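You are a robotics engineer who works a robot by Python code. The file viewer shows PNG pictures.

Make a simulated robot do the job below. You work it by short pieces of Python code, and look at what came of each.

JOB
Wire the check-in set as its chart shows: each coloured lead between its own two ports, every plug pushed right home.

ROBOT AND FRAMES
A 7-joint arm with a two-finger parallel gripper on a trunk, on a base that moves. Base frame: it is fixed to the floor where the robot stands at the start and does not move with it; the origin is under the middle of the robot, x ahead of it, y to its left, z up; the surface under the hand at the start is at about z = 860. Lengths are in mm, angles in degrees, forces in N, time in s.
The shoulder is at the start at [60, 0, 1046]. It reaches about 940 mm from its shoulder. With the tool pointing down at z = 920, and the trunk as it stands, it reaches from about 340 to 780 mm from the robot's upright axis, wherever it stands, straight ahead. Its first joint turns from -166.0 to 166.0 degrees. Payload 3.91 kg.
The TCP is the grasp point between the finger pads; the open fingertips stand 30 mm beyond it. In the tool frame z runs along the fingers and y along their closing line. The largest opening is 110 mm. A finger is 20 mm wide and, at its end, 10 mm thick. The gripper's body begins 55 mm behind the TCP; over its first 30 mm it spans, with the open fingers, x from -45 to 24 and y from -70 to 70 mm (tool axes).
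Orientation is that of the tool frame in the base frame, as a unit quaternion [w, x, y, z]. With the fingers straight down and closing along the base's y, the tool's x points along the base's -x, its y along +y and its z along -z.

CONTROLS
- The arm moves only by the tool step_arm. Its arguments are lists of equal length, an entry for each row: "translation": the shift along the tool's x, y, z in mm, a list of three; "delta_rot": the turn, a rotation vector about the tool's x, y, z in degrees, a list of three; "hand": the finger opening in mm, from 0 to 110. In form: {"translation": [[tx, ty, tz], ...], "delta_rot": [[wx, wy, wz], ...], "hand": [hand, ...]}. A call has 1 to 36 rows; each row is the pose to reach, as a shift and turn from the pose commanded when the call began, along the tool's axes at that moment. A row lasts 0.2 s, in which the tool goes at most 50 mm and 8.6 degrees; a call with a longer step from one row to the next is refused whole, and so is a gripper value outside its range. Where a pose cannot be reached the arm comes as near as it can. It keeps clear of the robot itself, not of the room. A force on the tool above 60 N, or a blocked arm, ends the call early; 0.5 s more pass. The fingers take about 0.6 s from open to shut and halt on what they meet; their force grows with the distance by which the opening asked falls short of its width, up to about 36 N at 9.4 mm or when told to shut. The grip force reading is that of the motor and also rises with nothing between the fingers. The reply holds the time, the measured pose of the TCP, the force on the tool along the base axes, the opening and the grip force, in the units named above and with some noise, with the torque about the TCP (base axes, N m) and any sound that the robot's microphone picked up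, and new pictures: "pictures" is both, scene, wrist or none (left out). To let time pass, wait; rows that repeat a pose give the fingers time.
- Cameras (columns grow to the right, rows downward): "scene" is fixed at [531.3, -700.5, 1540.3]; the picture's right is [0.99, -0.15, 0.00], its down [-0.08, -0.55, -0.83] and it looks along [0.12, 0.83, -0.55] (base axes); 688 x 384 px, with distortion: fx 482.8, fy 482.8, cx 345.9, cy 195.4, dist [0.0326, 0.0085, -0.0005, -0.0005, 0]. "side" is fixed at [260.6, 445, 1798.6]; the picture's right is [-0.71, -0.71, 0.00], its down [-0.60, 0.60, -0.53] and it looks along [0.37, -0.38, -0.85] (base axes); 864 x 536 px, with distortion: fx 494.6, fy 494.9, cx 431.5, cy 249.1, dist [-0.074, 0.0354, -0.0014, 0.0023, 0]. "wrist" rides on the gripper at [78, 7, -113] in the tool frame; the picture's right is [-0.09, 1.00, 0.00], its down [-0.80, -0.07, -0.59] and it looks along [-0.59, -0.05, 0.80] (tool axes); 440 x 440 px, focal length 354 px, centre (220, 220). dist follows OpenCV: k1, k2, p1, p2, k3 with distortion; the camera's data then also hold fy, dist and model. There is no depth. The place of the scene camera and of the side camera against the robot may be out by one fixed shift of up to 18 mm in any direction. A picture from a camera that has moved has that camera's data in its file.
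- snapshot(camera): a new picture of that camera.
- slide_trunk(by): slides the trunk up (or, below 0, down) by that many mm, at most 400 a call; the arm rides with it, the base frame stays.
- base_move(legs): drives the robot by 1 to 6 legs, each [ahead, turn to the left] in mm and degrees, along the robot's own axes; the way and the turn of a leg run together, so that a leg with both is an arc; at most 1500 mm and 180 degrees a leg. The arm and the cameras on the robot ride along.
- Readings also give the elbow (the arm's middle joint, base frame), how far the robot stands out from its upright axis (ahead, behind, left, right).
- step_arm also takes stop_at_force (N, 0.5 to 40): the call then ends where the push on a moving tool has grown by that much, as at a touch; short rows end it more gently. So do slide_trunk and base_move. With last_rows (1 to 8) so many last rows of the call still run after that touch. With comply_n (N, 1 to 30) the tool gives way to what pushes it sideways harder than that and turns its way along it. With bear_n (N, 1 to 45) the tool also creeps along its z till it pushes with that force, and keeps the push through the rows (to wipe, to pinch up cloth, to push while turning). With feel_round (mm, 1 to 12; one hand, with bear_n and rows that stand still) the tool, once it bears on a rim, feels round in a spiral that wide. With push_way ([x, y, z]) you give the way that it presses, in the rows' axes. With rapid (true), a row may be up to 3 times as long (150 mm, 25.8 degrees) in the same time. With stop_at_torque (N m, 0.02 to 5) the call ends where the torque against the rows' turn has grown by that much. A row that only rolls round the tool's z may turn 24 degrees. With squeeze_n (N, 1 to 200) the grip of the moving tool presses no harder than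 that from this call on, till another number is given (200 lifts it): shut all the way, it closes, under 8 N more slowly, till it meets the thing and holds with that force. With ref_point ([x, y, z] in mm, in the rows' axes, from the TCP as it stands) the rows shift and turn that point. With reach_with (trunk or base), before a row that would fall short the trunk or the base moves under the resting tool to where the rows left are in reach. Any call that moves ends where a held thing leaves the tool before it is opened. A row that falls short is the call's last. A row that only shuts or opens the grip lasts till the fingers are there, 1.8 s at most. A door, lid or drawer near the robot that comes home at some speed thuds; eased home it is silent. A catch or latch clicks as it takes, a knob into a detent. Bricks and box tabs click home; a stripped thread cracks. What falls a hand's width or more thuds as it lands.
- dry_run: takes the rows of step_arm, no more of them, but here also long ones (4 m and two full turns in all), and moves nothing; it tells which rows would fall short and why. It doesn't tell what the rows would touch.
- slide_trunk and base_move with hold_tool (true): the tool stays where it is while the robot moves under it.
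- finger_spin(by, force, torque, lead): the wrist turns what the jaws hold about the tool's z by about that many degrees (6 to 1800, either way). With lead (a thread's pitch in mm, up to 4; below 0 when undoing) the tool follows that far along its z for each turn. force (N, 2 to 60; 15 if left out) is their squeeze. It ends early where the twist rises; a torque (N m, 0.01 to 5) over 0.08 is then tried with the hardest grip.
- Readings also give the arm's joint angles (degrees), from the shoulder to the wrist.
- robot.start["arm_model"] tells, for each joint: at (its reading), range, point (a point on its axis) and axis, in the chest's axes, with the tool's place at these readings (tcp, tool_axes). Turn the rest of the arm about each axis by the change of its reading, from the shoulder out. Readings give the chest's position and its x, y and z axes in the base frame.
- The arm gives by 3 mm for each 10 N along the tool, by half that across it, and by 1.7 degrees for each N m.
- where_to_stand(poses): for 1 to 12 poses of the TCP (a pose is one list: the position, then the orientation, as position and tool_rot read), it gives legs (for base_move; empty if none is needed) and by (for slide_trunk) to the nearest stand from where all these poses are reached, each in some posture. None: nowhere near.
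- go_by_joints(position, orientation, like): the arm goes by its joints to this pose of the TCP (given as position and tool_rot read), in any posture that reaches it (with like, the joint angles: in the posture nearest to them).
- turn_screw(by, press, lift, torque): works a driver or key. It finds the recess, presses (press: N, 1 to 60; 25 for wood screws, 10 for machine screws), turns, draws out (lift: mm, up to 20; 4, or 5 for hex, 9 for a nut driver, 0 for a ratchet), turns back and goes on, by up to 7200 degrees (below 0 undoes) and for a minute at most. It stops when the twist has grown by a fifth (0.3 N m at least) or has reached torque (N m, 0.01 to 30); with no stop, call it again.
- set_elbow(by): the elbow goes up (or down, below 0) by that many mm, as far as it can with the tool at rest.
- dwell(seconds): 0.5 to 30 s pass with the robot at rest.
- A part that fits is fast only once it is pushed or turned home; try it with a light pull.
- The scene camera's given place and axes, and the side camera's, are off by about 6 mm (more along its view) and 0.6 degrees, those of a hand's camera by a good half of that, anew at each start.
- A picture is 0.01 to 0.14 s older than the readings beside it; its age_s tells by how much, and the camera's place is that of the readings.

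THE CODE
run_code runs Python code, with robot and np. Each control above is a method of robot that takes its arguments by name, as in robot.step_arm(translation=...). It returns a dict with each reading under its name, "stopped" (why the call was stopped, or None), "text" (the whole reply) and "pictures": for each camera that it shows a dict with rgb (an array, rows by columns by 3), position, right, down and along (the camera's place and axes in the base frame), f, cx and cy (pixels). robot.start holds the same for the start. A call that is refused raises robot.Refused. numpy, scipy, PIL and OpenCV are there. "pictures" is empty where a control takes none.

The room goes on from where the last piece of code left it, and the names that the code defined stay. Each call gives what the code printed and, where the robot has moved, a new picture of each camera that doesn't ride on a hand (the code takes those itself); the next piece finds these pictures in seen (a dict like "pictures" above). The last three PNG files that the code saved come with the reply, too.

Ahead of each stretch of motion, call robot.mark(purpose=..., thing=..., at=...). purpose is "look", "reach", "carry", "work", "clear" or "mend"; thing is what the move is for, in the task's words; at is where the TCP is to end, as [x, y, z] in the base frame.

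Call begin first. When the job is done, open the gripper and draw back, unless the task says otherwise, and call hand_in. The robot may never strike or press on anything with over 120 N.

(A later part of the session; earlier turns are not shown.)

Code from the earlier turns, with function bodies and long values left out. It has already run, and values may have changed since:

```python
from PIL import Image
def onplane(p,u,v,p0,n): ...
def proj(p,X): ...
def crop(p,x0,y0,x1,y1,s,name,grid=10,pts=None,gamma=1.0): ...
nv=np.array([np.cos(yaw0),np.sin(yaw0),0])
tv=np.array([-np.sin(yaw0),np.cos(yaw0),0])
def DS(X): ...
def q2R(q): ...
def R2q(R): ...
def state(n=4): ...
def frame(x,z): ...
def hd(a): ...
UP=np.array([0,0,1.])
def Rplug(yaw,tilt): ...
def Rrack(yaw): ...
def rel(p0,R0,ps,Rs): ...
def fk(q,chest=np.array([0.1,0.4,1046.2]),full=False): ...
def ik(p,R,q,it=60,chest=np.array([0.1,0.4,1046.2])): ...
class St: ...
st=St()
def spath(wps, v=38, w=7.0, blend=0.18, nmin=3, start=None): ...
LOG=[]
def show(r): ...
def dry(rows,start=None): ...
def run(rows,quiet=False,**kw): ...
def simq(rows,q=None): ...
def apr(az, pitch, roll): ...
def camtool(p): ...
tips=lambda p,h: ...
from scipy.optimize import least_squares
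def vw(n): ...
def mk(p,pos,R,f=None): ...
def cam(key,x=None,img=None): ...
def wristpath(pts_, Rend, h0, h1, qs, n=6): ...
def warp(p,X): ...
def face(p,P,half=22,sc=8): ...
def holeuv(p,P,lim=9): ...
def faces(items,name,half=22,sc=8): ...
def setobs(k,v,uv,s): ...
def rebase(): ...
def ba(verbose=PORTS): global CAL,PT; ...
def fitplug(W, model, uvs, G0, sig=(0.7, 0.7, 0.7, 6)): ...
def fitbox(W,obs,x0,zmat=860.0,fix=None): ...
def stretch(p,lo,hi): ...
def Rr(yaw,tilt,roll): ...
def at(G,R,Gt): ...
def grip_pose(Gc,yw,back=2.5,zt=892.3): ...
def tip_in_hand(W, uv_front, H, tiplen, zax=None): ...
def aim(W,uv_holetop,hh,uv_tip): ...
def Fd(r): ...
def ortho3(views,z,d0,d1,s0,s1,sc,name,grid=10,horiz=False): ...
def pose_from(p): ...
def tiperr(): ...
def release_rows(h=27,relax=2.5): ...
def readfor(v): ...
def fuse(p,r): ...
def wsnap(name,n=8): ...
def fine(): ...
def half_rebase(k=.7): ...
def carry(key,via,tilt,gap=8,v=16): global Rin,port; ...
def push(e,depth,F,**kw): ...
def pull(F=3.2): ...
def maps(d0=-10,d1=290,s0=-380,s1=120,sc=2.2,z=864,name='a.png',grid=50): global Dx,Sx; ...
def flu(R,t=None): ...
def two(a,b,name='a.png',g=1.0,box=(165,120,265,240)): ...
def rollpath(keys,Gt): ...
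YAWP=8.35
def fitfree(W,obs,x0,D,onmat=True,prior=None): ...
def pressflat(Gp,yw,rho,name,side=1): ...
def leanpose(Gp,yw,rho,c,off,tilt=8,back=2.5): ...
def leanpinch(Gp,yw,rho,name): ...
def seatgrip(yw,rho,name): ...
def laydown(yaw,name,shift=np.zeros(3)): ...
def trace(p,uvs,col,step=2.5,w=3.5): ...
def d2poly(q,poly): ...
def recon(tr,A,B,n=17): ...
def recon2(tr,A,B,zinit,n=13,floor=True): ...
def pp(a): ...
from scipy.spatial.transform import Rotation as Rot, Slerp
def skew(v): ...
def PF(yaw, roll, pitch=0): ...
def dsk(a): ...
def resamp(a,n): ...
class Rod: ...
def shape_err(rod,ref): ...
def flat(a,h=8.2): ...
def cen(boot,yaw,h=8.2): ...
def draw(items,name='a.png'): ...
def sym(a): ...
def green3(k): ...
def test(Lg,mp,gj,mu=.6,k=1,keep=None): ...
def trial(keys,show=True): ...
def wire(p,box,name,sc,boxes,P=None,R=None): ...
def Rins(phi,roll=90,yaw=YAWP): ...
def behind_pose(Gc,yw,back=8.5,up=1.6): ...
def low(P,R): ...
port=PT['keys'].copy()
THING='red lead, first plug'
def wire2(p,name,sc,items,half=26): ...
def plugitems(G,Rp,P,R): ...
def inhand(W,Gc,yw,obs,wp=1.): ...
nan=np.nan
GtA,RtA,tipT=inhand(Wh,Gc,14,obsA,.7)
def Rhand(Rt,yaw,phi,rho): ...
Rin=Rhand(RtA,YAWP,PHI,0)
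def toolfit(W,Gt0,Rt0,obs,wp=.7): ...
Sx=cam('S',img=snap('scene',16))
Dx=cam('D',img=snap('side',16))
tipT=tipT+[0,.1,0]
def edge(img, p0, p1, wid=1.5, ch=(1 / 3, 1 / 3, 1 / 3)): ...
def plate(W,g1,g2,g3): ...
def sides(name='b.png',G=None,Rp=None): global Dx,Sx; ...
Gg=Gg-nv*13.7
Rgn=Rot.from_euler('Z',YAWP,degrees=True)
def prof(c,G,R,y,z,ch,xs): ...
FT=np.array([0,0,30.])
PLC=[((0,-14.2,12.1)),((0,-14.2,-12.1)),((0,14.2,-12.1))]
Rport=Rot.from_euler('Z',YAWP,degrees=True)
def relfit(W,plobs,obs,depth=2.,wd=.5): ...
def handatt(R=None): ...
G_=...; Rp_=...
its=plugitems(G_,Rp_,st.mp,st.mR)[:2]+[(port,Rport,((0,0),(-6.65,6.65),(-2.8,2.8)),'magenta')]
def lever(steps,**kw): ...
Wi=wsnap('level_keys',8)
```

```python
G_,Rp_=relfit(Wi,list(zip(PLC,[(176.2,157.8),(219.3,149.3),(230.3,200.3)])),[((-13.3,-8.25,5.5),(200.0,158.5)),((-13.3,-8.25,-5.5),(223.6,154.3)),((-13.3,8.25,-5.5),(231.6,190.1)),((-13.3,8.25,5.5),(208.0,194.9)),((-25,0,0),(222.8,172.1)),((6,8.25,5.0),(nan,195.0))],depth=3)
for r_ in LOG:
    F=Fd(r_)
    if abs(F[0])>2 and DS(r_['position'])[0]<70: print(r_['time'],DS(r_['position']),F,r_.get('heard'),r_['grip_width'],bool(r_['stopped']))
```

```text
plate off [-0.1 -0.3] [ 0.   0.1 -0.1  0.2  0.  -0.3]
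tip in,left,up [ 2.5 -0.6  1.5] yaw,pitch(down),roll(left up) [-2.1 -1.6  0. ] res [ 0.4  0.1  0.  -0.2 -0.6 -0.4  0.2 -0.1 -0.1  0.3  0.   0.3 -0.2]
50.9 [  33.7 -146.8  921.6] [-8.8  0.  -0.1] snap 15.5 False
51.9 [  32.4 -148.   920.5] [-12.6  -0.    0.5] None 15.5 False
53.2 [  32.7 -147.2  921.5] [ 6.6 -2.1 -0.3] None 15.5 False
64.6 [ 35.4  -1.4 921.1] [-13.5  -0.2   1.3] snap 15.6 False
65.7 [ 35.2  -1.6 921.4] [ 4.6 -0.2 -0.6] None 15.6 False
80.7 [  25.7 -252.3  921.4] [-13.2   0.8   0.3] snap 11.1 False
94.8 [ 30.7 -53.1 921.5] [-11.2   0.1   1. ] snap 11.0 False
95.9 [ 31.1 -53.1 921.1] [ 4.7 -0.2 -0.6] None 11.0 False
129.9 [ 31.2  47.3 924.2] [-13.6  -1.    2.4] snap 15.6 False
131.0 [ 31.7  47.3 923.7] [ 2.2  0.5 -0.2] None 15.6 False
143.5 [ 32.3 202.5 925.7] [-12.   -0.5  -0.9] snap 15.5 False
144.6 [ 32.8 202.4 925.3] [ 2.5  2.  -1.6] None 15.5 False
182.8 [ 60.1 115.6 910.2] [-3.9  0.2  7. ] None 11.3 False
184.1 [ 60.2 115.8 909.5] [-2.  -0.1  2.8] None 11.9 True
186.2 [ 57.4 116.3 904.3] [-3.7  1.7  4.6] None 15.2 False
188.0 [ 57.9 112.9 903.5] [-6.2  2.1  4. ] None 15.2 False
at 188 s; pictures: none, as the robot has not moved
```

```python
r=lever([(x,min(.6,x*.5),-min(.9,x*.7),-min(1,x*.3),0) for x in (.6,1.5,2.8,4.2,5.6,7,7,7)],stop_at_force=8)
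Wi=wsnap('push_keys',8); crop(Wi,165,135,255,220,10,'a.png',gamma=.7,grid=5); sides(G=port-nv*13.7,Rp=Rport)
```

```text
F [-5.7  1.4  5.4] T [-0.12, -0.2, 0.04] grip 15.2 7.2 heard None None
fingertip rel port [17.4  1.3  0.6] body [ 95.9 170.7   8.1] tool x,z slope [  1.3 -16.5] q [-79.7, 89.7, -77.4, 98.5, 37.3, 7.2, -35.6]
at 190 s; pictures: scene, side, a.png, b.png
```

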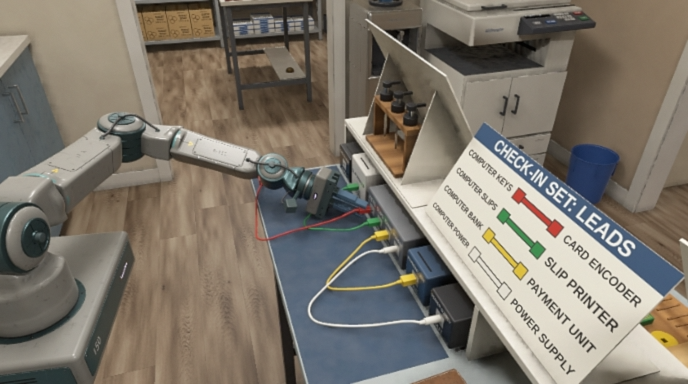

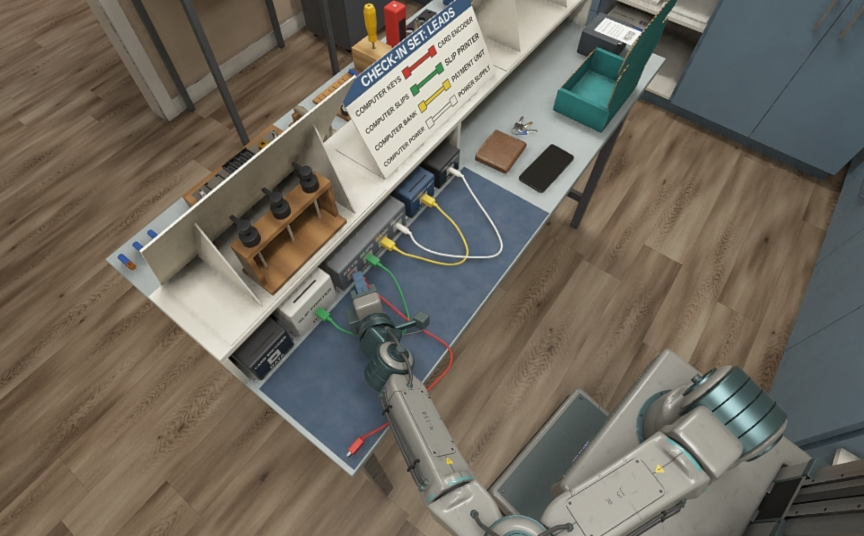

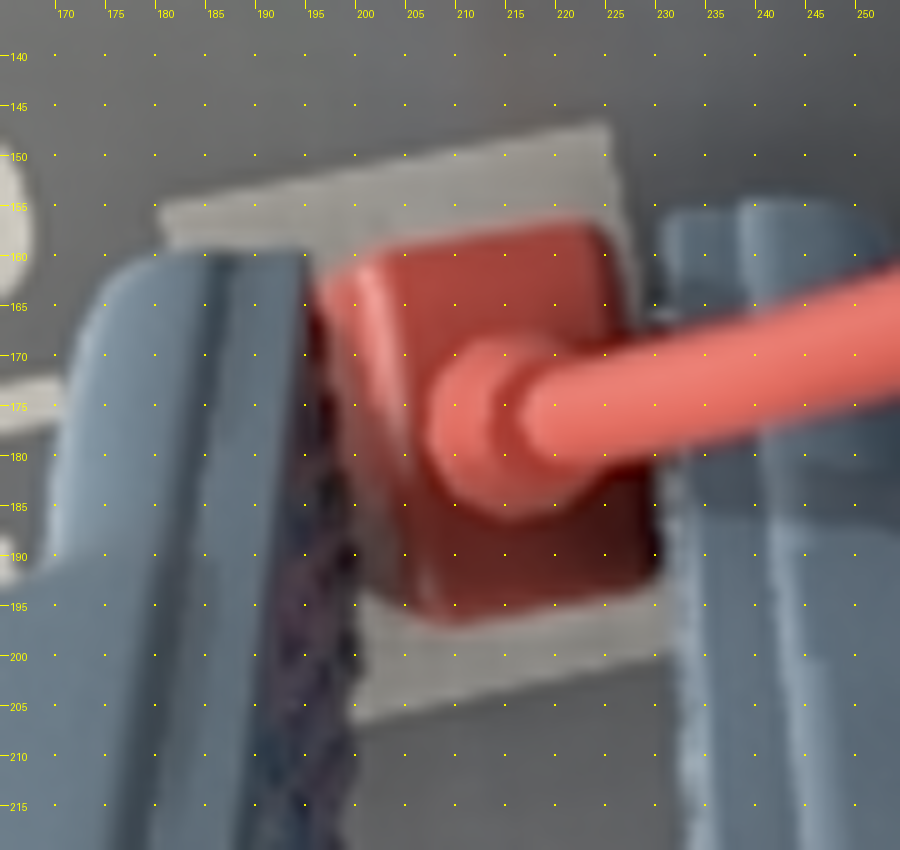

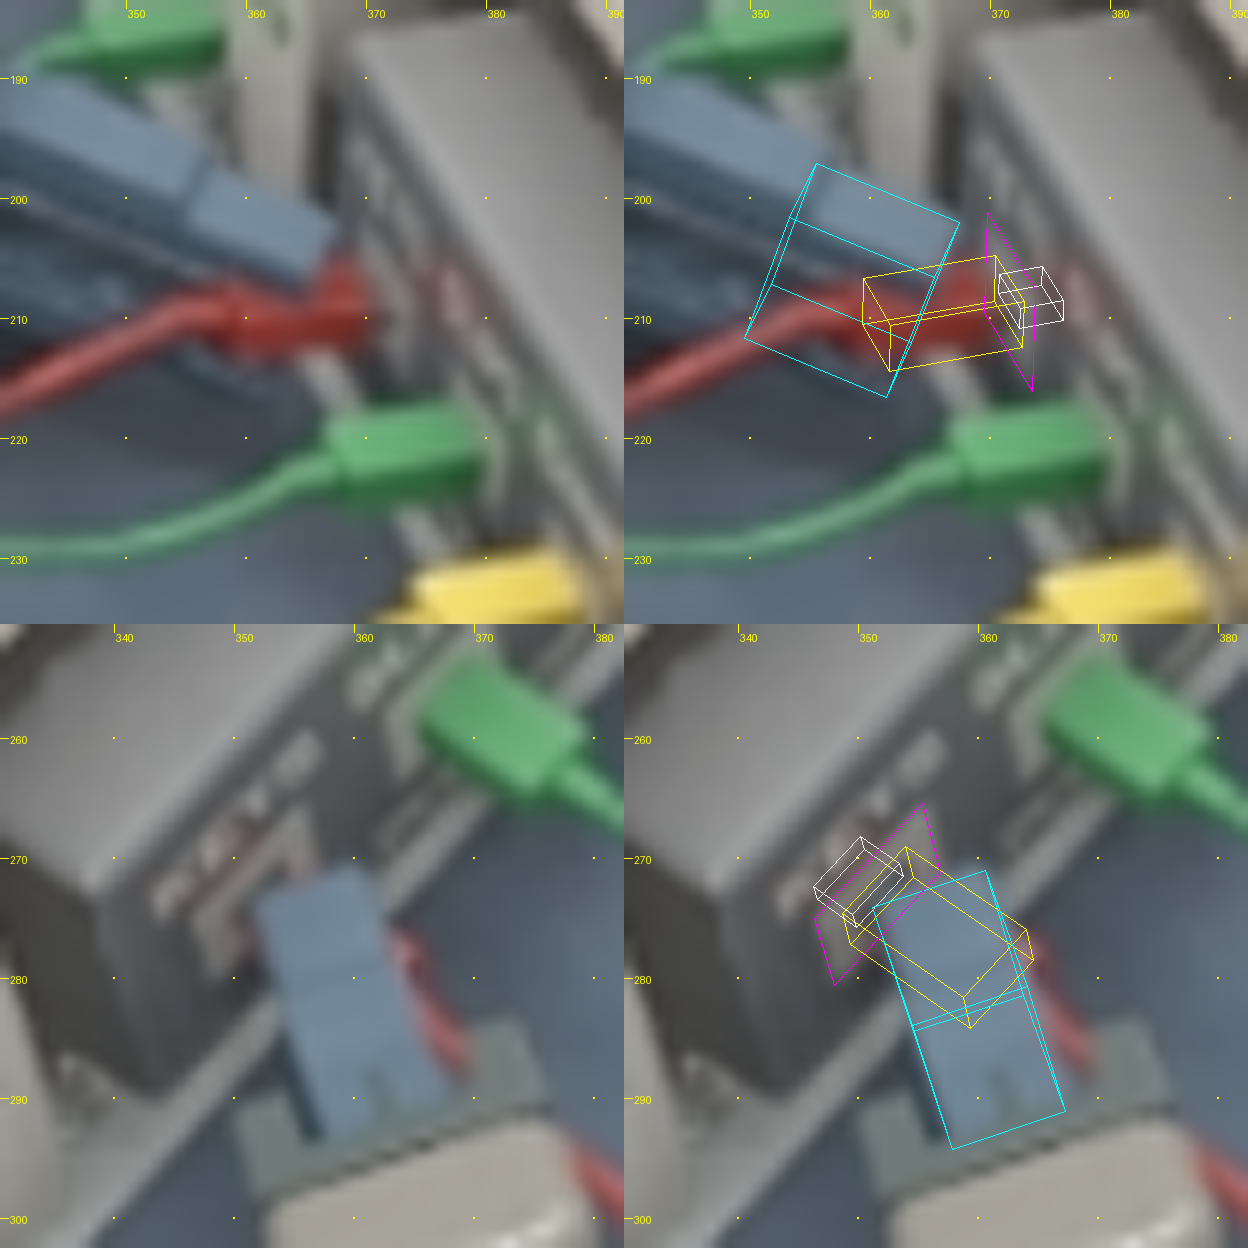

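```python
r=lever([(.6*k,-2.2*k,1.9*k,-1*k,0) for k in (.2,.5,.8,1,1,1)],stop_at_force=8)
Wi=wsnap('push_keys',8); crop(Wi,165,135,255,220,10,'a.png',gamma=.7,grid=5); sides(G=port-nv*13.7,Rp=Rport)
def depth_est():
    xs=np.arange(-24,20,2.); print(xs)
    print('red',prof(Sx,port-nv*13.7,Rport,-8.25,-1,(1,-1,0),xs).round()); print('grn',prof(Sx,Gg,Rgn,-8.25,-1,(-1,1,0),xs).round())
depth_est()
```

```text
F [-7.6  3.1  7.3] T [-0.12, -0.28, 0.01] grip 15.1 7.8 heard None None
fingertip rel port [17.2  0.3 -0.5] body [ 95.5 169.4   5.7] tool x,z slope [  0.7 -15.6] q [-79.9, 90.8, -77.7, 98.6, 37.9, 6.3, -34.6]
[-24. -22. -20. -18. -16. -14. -12. -10.  -8.  -6.  -4.  -2.   0.   2.   4.   6.   8.  10.  12.  14.  16.  18.]
red [ 5. 18. 33. 45. 52. 56. 58. 59. 58. 57. 57. 57. 58. 57. 53. 43. 28. 15.  7.  5.  6.  7.]
grn [17. 17. 18. 22. 29. 37. 43. 45. 45. 45. 44. 44. 43. 42. 41. 39. 36. 31. 23. 15. 10.  9.]
at 191 s; pictures: scene, side, a.png, b.png
```

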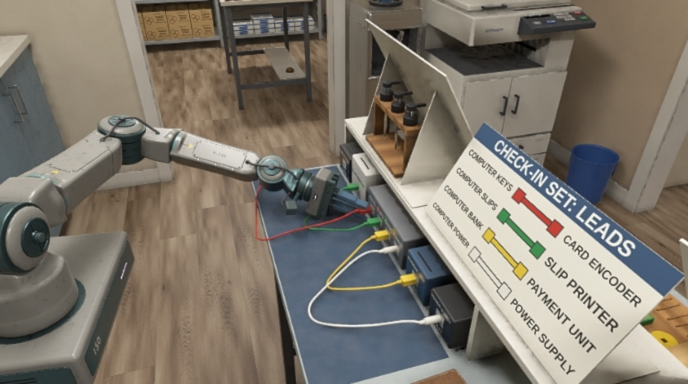

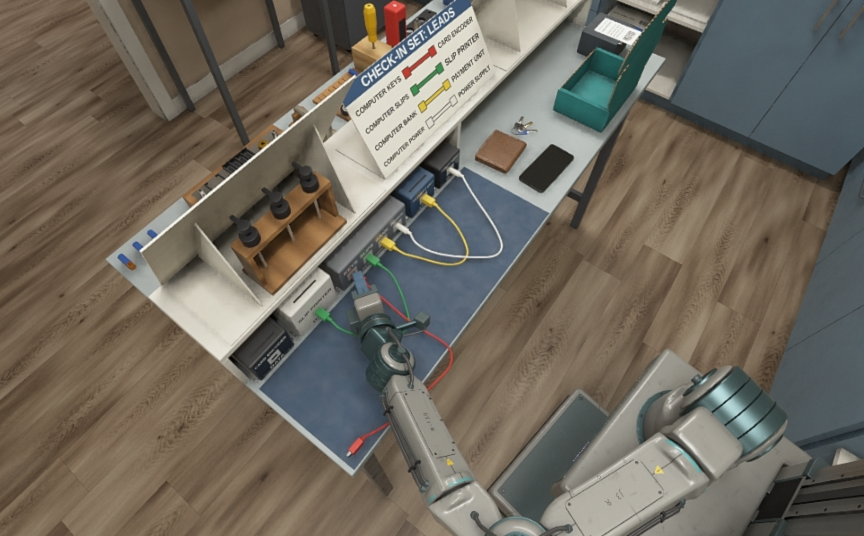

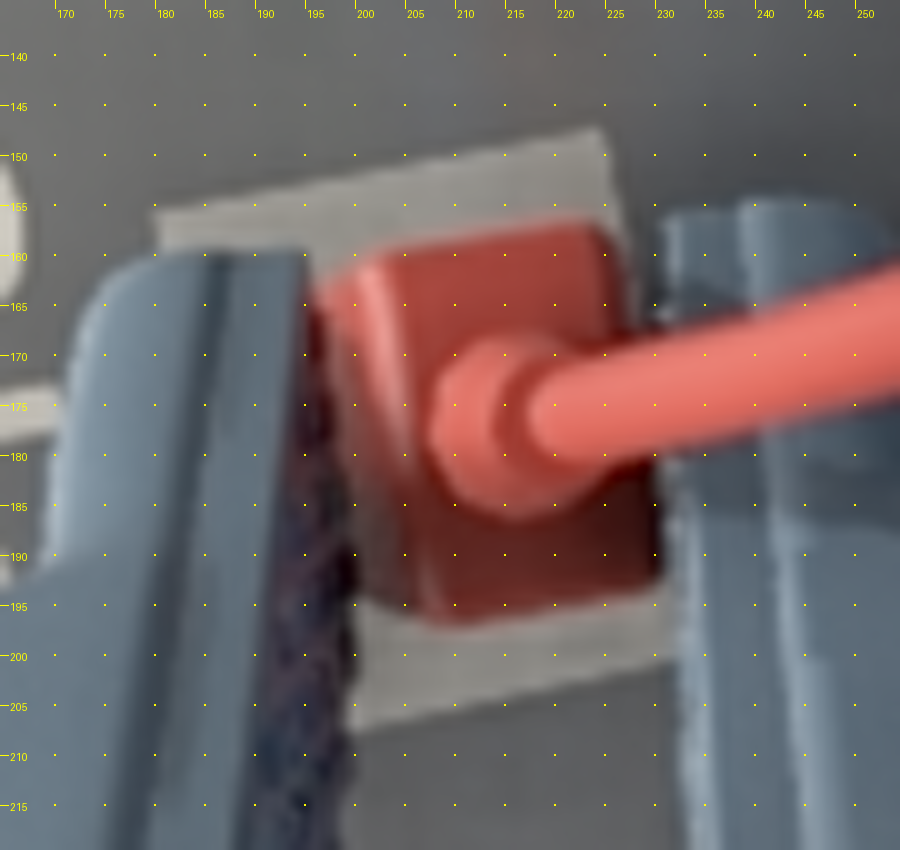

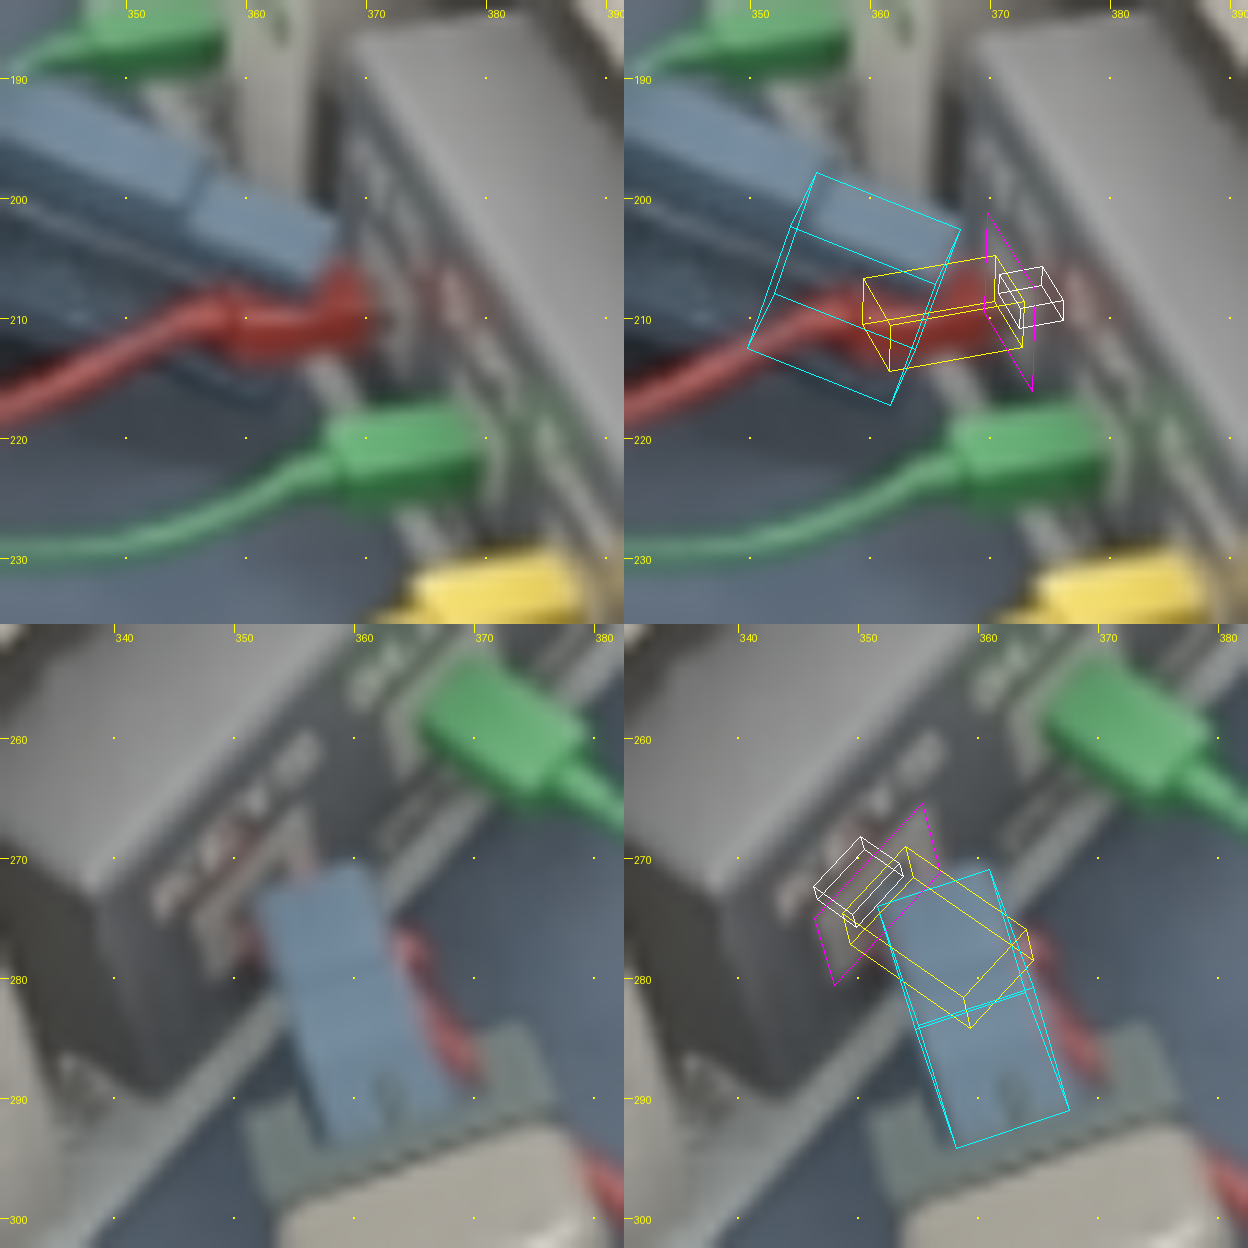

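```python
robot.mark(purpose='reach',thing=THING+', by its narrow sides',at=st.mp.tolist())
print(DS(st.p+st.R.apply(FT))-DS(port),low(st.p,st.R)['body'])
r=run([(st.p+UP*.5,st.R,21),(st.p+UP*.8,st.R,21)]); print(r.get('heard'),Fd(r))
Wi=wsnap('rel_keys',8); crop(Wi,165,135,255,220,10,'a.png',gamma=.7,grid=5); sides(G=port-nv*13.7,Rp=Rport); depth_est()
print(DS(st.mp+st.mR.apply(FT))-DS(port),low(st.mp,st.mR)['body'])
```

```text
[15.5 -2.5 -2.7] [ 93.1 167.    2.8]
t 192.8 pos [680.3 206.6 899.6] DS [ 47.9 109.9 899.6] F [-0.2, 0.1, -0.3] T [-0.03, -0.02, 0.01] grip 20.8 0.2 stop None q [-79.4, 90.5, -77.5, 98.2, 37.7, 6.9, -34.6]
   + joints allow a turn about the tool's z of : [240.0, -240.0]
   dev [ 1.6 -0.6 -2. ] [ 0.2  1.1 -0.1]
None [-0.2  0.1 -0.3]
[-24. -22. -20. -18. -16. -14. -12. -10.  -8.  -6.  -4.  -2.   0.   2.   4.   6.   8.  10.  12.  14.  16.  18.]
red [22. 37. 52. 64. 70. 73. 73. 73. 72. 70. 67. 63. 61. 58. 51. 39. 25. 12.  5.  4.  4.  6.]
grn [18. 18. 19. 23. 30. 38. 44. 46. 46. 46. 45. 44. 44. 43. 41. 39. 36. 31. 23. 15. 11.  9.]
[14.6 -2.7 -4.7] [ 92.6 167.1   2.5]
at 193 s; pictures: scene, side, a.png, b.png
```

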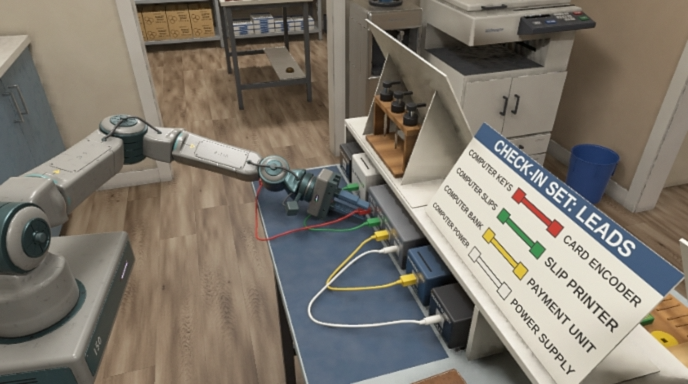

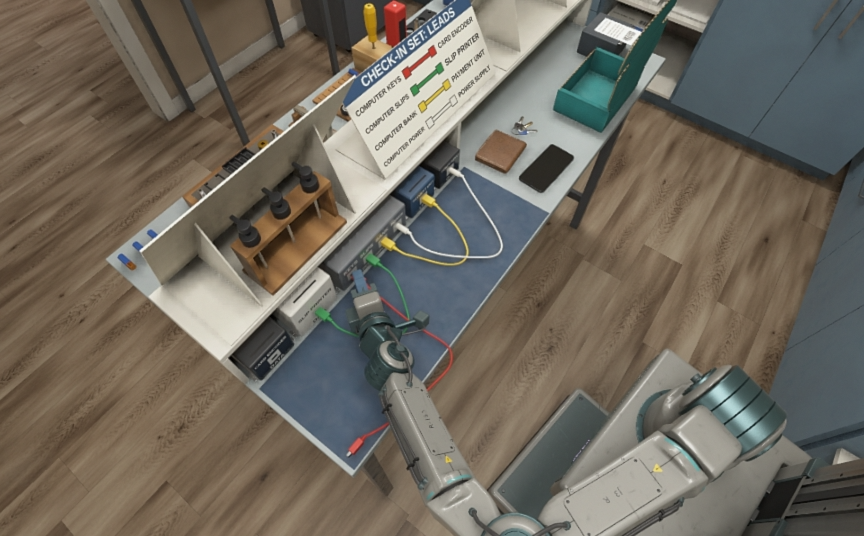

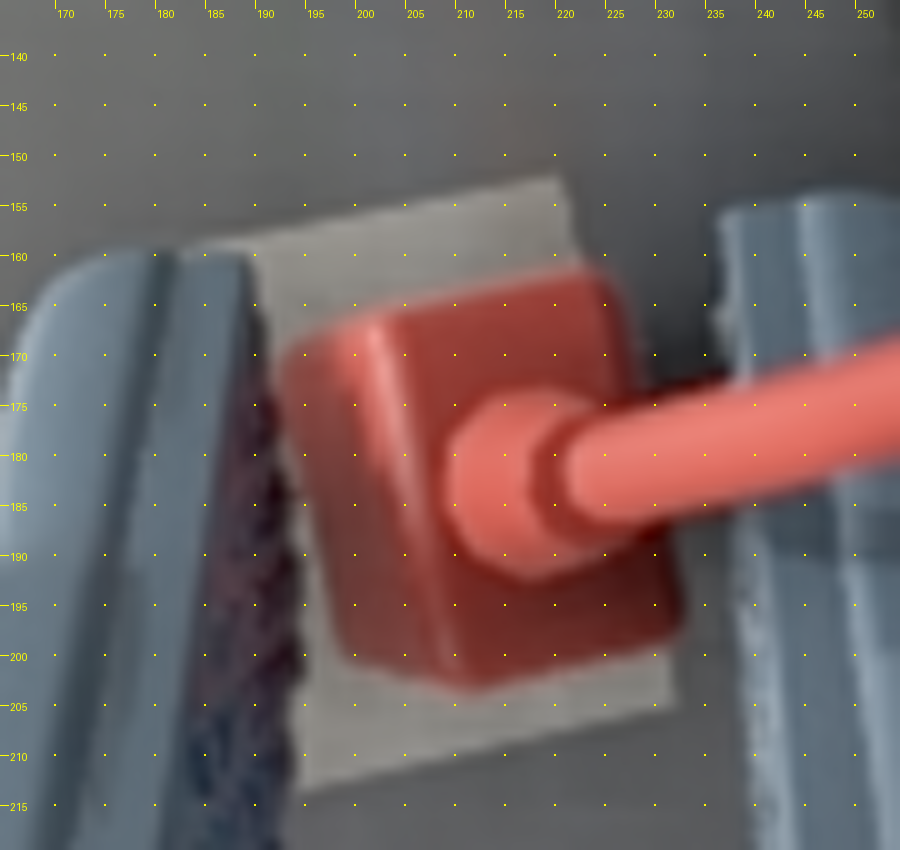

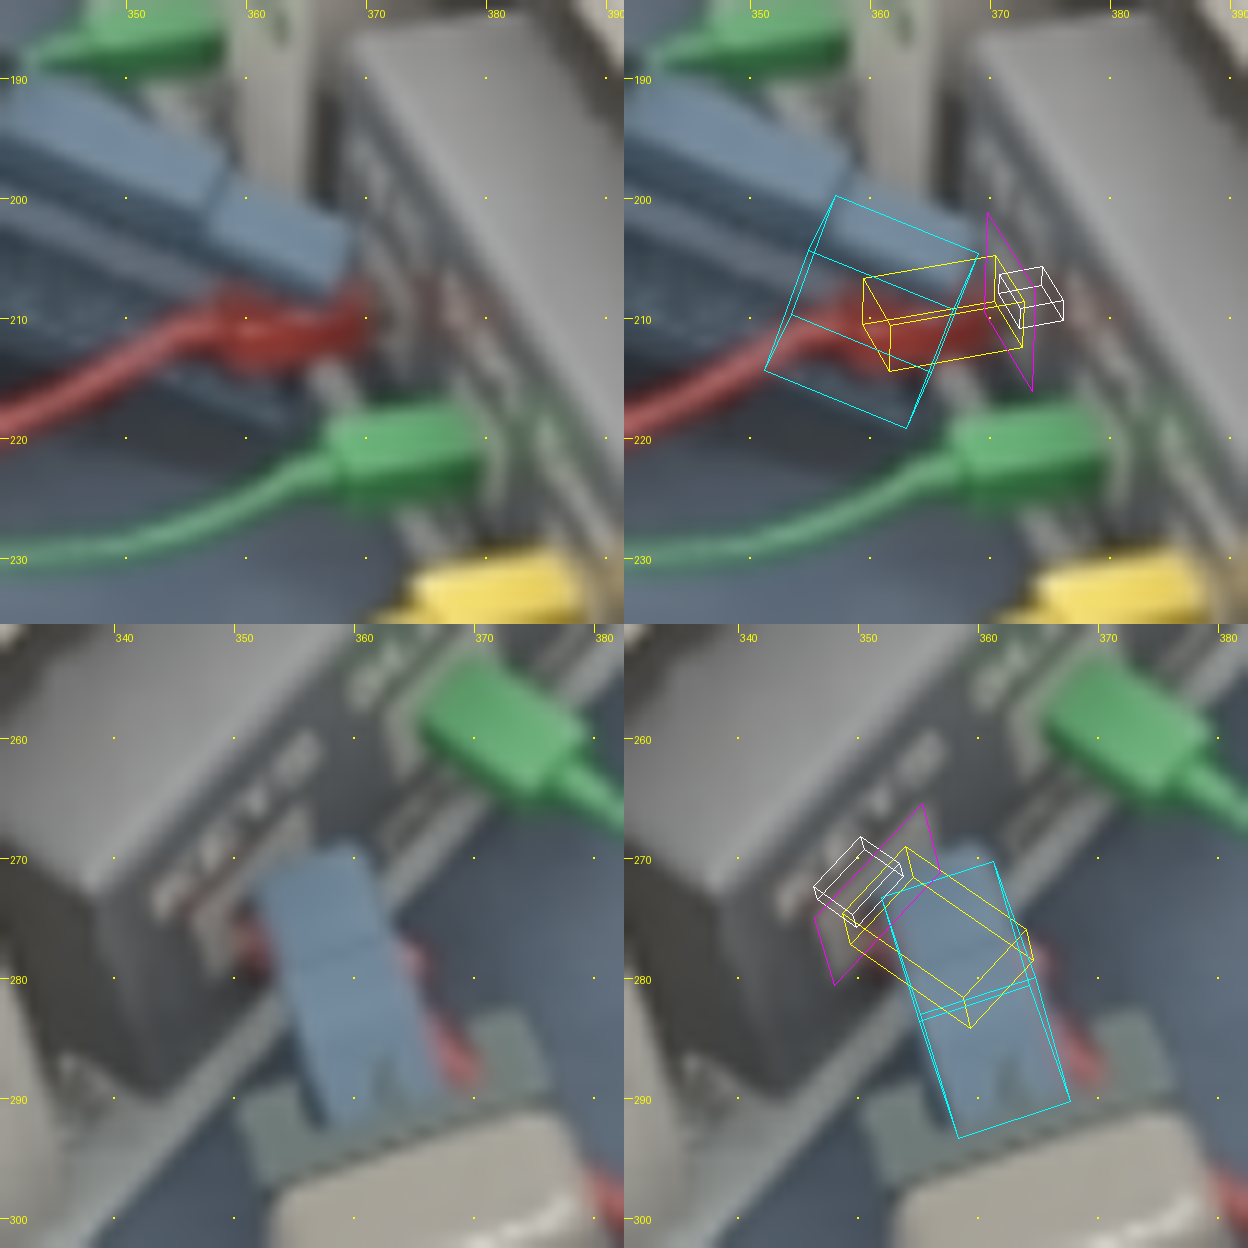

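```python
g0=st.p+st.R.apply(FT); R0_=st.R
Gc=port-nv*18.6+tv*.5; Pg,Rg=grip_pose(Gc,YAWP,2.5,923.0); Pu=Pg-Rg.apply([0,0,24])
robot.mark(purpose='reach',thing=THING+', by its narrow sides',at=Pg.tolist())
sl=Slerp([0,1],Rot.concatenate([R0_,Rg]))
def gp(b,l,u,k,h): return (at(g0-nv*b+tv*l+UP*u,sl(k),FT),sl(k),h)
rows=[gp(.5,.5,2.5,0,28),gp(3,4,3.5,0,28),gp(8,11,5,0,28),gp(14,19,7,0,28)]
rows+=spath([gp(22,32,16,.06,28),gp(24,30,36,.4,28),gp(18,12,32,.8,28),(Pu,Rg,28)],v=16,w=7,start=rows[-1])[1:]
for p,R,h in rows: print(DS(p+R.apply(FT))-DS(port),*list(low(p,R).values())[:3], DS(p+R.apply([-45,0,-66])).round())
print(dry(rows))
r=run(rows)
Wa=wsnap('over_keys',8); crop(Wa,165,100,275,220,8,'a.png',gamma=.7,pts=proj(cam(Wa),[Gc+Rport.apply([a,b,5.45]) for a in(-13.7,13.7) for b in(-8.25,8.25)])); crop(Wa,0,0,440,300,2.5,'b.png',grid=20)
```

```text
[16.  -2.   0.6] [ 93.6 167.5   6.1] [ 85.  187.2  35.9] [186.2  94.2  52.4] [ 79. 184. 921.]
[18.5  1.5  1.6] [ 96.1 171.    7.1] [ 87.5 190.7  36.9] [188.7  97.7  53.4] [ 82. 187. 922.]
[23.5  8.5  3.1] [101.1 178.    8.6] [ 92.5 197.7  38.4] [193.7 104.7  54.9] [ 87. 194. 924.]
[29.5 16.5  5.1] [107.1 186.   10.6] [ 98.5 205.7  40.4] [199.7 112.7  56.9] [ 93. 202. 926.]
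[35.8 26.6 12.5] [138.7 160.9  22.8] [101.4 217.6  55.4] [205.6 127.3  68.1] [ 95. 212. 940.]
[37.8 28.7 17.8] [139.4 169.6  34.7] [ 98.3 221.1  71.1] [206.6 135.1  79. ] [ 92. 213. 955.]
[38.2 28.  22.4] [137.9 175.3  47.2] [ 92.8 220.6  87. ] [205.3 140.   90.3] [ 86. 210. 970.]
[38.7 27.6 27.1] [135.8 180.3  60.3] [ 87.  219.  102.7] [203.7 144.4 102.1] [ 80. 206. 984.]
[39.2 27.4 31.8] [133.1 184.6  73.8] [ 81.  216.1 118.1] [201.6 148.2 114.3] [ 74. 200. 998.]
[38.9 25.2 33.4] [129.1 185.8  84.5] [ 73.9 209.9 129.7] [198.1 149.  123.7] [  67.  192. 1007.]
[37.7 21.3 32.3] [123.8 184.1  92.7] [ 66.  200.5 138. ] [193.5 147.1 130.5] [  60.  181. 1013.]
[36.6 17.7 31.4] [118.1 181.4 101. ] [ 58.  190.1 145.5] [188.5 144.5 137.5] [  52.  168. 1019.]
[35.4 14.2 30.7] [112.  177.8 109.5] [ 50.1 178.8 152.4] [183.1 141.  144.7] [  45.  156. 1023.]
[34.1 11.  30.2] [105.5 173.2 117.8] [ 42.4 166.6 158.3] [177.4 136.8 151.8] [  39.  142. 1026.]
[32.2  7.6 28.2] [ 98.2 167.3 124.3] [ 34.3 153.3 161.5] [170.9 131.4 157.1] [  32.  128. 1027.]
[29.6  4.  24.7] [ 90.1 160.  128.9] [ 25.9 139.  162.1] [163.6 124.8 160.6] [  24.  113. 1025.]
[27.8  1.6 22.6] [ 84.6 154.6 131.7] [ 20.5 129.2 161.9] [158.7 119.9 162.8] [  20.  103. 1023.]
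[26.9  0.4 21.6] [ 81.2  43.8 133.1] [ 17.6  72.2 161.6] [156.   91.3 163.9] [  18.   98. 1022.]
every row is in reach
t 197.5 pos [687.5 194.7 945.8] DS [ 42.4  97.1 945.8] F [0.7, -0.3, 0.4] T [0.03, 0.01, -0.04] grip 27.7 0.0 stop None q [-49.7, 58.4, -59.9, 77.7, 56.9, 59.4, -23.8]
   + joints allow a turn about the tool's z of : [200.0, -210.0]
   dev [ 1.8 -0.6 -0.4] [0.2 1.1 0. ]
at 198 s; pictures: scene, side, a.png, b.png
```

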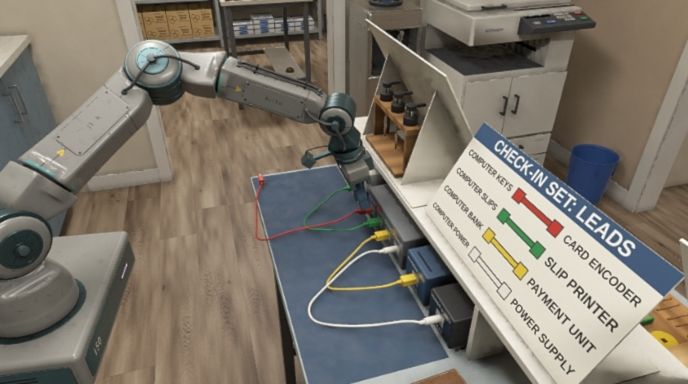

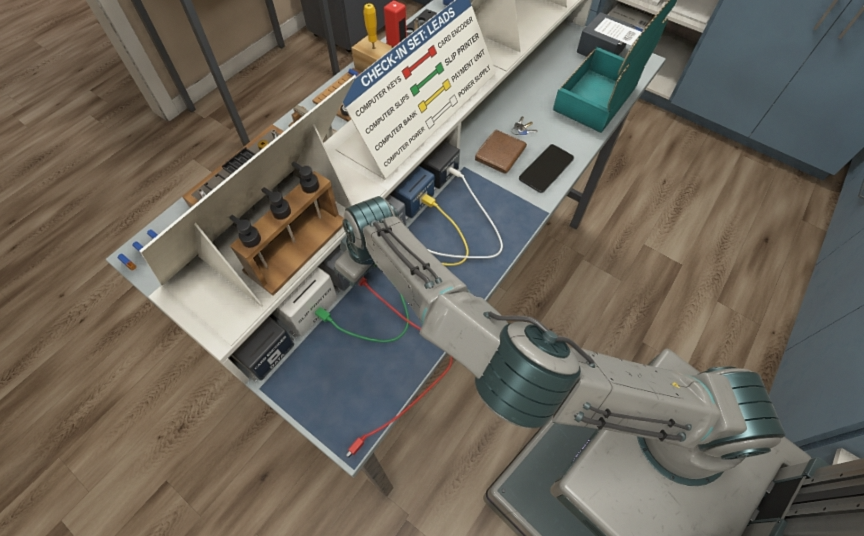

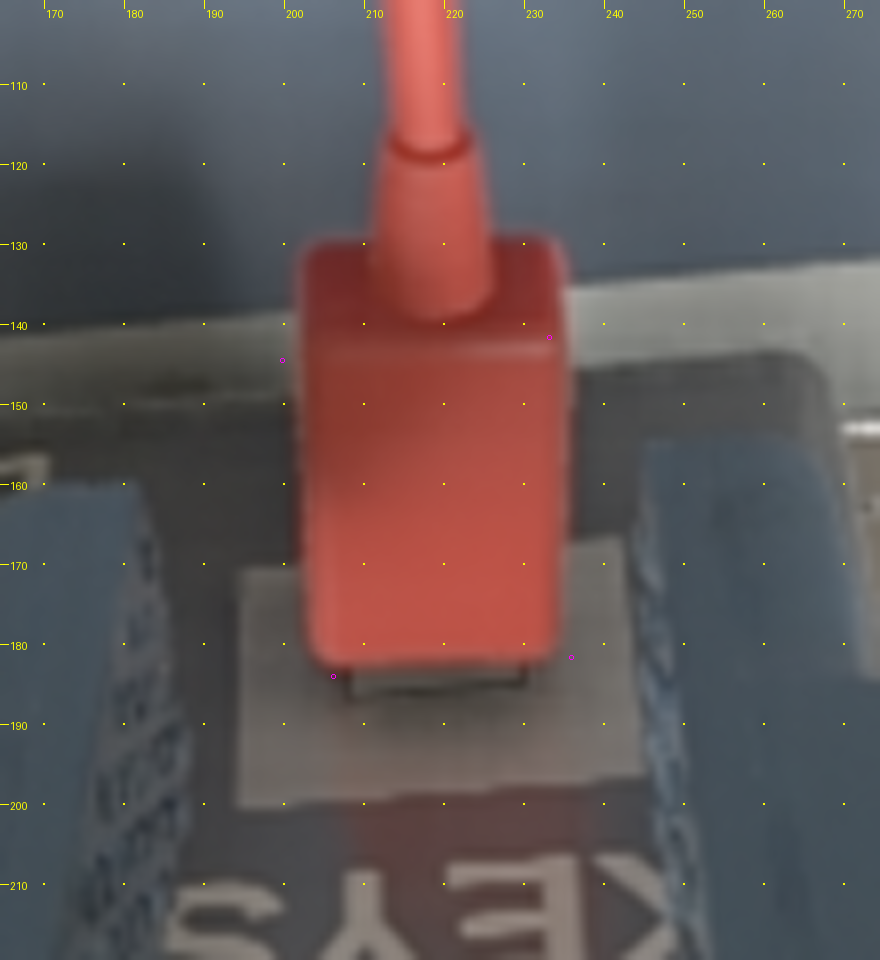

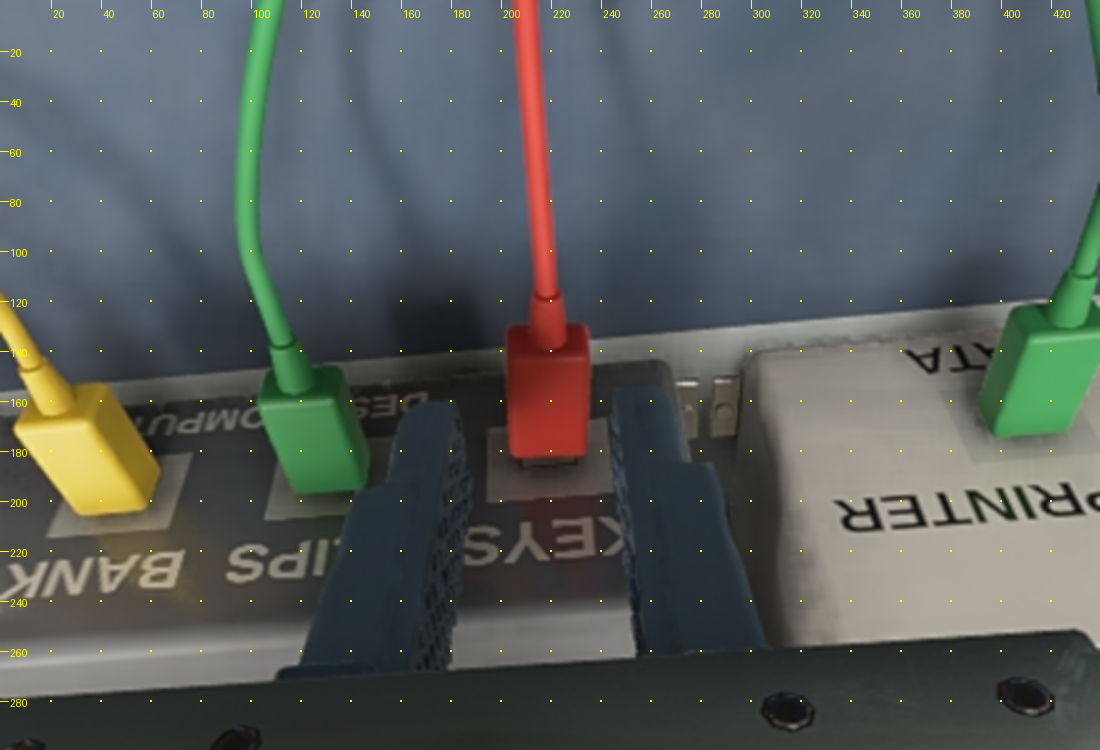

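```python
def topgrip(Wa,uv_hole,short):
    global Rin,tipT
    Hc=onplane(cam(Wa),*uv_hole,port,nv); print('hole',DS(Hc)-DS(port)); st.p,st.R=st.mp.copy(),st.mR
    Gc=port-nv*(13.7+short)+tv*((Hc-port)@tv+.5); Pg,Rg=grip_pose(Gc,YAWP,3.0,923.3); Rin=Rg; tipT=Rg.inv().apply(Gc+nv*22.7-Pg)
    rows=spath([(Pg,Rg,26)],v=10)
    r=run(rows,stop_at_force=4,quiet=True); print(r['stopped'])
    if r['stopped']: return
    r=run([(Pg,Rg,0),(Pg,Rg,0)],squeeze_n=200); print(Fd(r)); e=tiperr()
    Wh=wsnap('tophold',5); crop(Wh,170,140,270,260,8,'a.png',gamma=.7); return e
e=topgrip(Wa,(219.2,186),5.5)
```

```text
hole [ 0.  -0.8  2.8]
None
t 199.8 pos [690.4 196.2 922.8] DS [ 39.3  98.2 922.8] F [-0.9, -0.5, 0.6] T [0.01, 0.01, -0.03] grip 15.9 36.0 stop None q [-50.0, 60.4, -59.4, 78.7, 59.2, 56.7, -25.1]
   + mean force : [0.05, -0.75, 0.33]
   + joints allow a turn about the tool's z of : [200.0, -210.0]
   dev [-0.3  0.9 -0.5] [-0.1  0.2 -0. ]
[-0.1 -0.7  0.3]
tip: gap, left, up [-3.3  0.5  0.1] rot err [-0.1  0.2 -0. ]
at 200 s; pictures: scene, side, a.png
```

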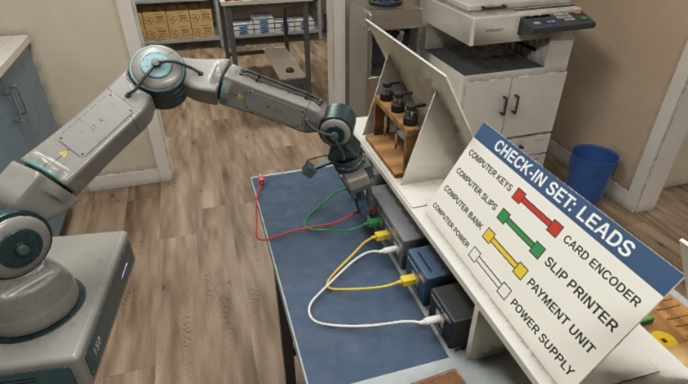

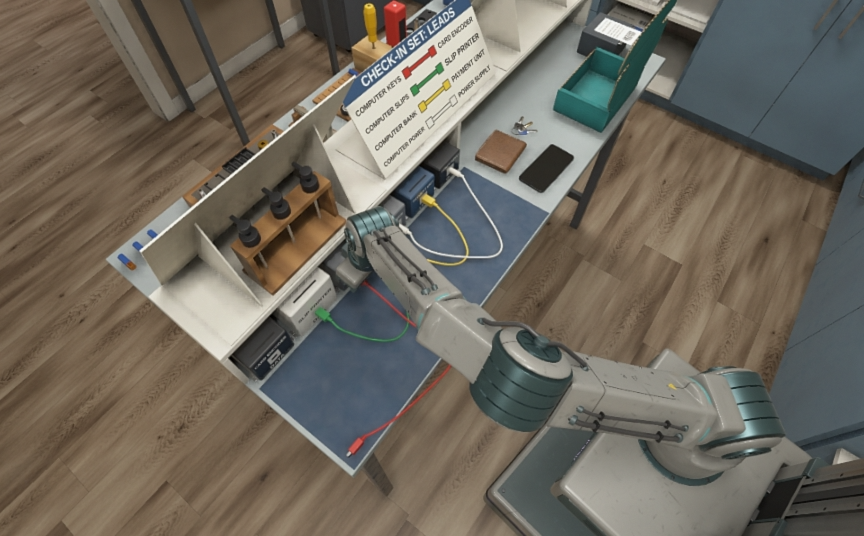

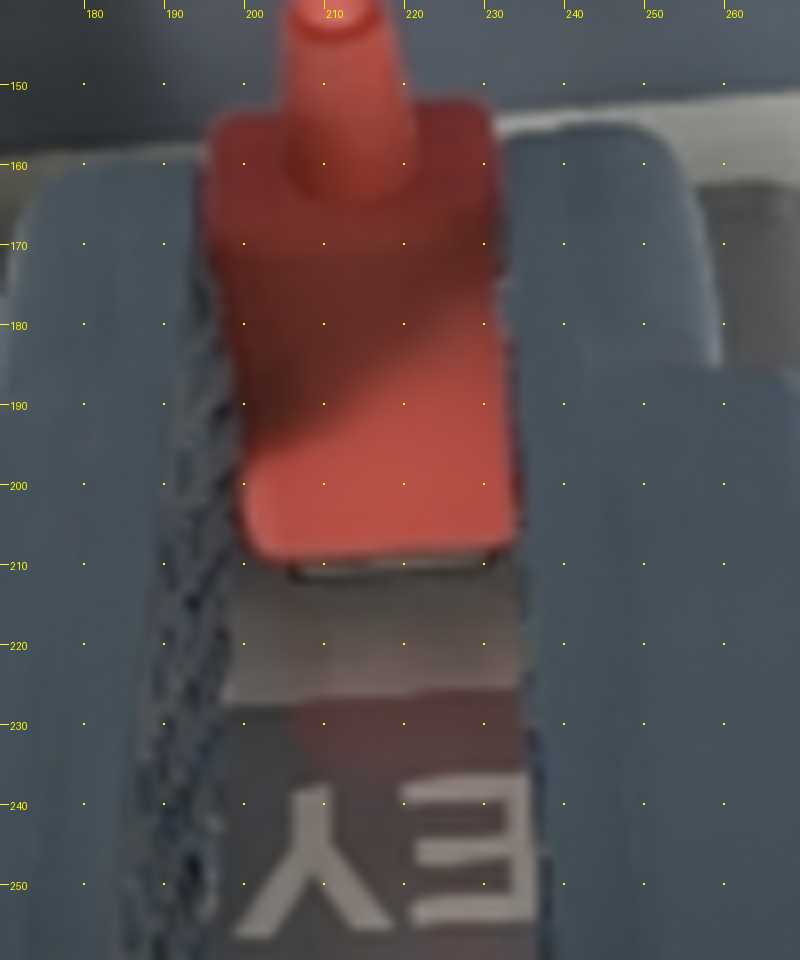

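```python
def pushin(depth,F=16):
    P=st.p.copy(); xs=list(np.linspace(0,depth,int(depth/1.7)+1)[1:]); xs+=[xs[-1]]*2
    robot.mark(purpose='work',thing=THING+': push the plug home',at=(P+nv*(depth-5)).tolist())
    r=run([(P+nv*x,st.R,0) for x in xs],stop_at_force=F,quiet=True); print('F',Fd(r),'T',r['torque'],'heard',r.get('heard'),r['stopped']); tiperr(); return r
r=pushin(11.5); Wj=wsnap('push',4)
if r.get('heard') and 'snap' in str(r.get('heard')):
    pull(2.5); Wq=wsnap('pull',4); two(Wj,Wq,g=.7,box=(170,140,270,260))
else: crop(Wj,170,140,270,260,8,'a.png',gamma=.7)
maps(-10,330,20,420,2.2,864,'b.png')
```

```text
F [-16.2  -1.5   0.1] T [-0.02, 0.08, 0.04] heard snap stopped in row 8: the force on the tool changed by as much as was asked; the commanded pose now lies on the row's line, as far along as the tool got
tip: gap, left, up [-8.3  0.3  0. ] rot err [-0.3  1.3  0.2]
pull F [ 9.5 -0.5  1.2] None None
tip: gap, left, up [-5.3  0.3 -1.4] rot err [-0.1  0.4  0. ]
at 203 s; pictures: scene, side, a.png, b.png
```

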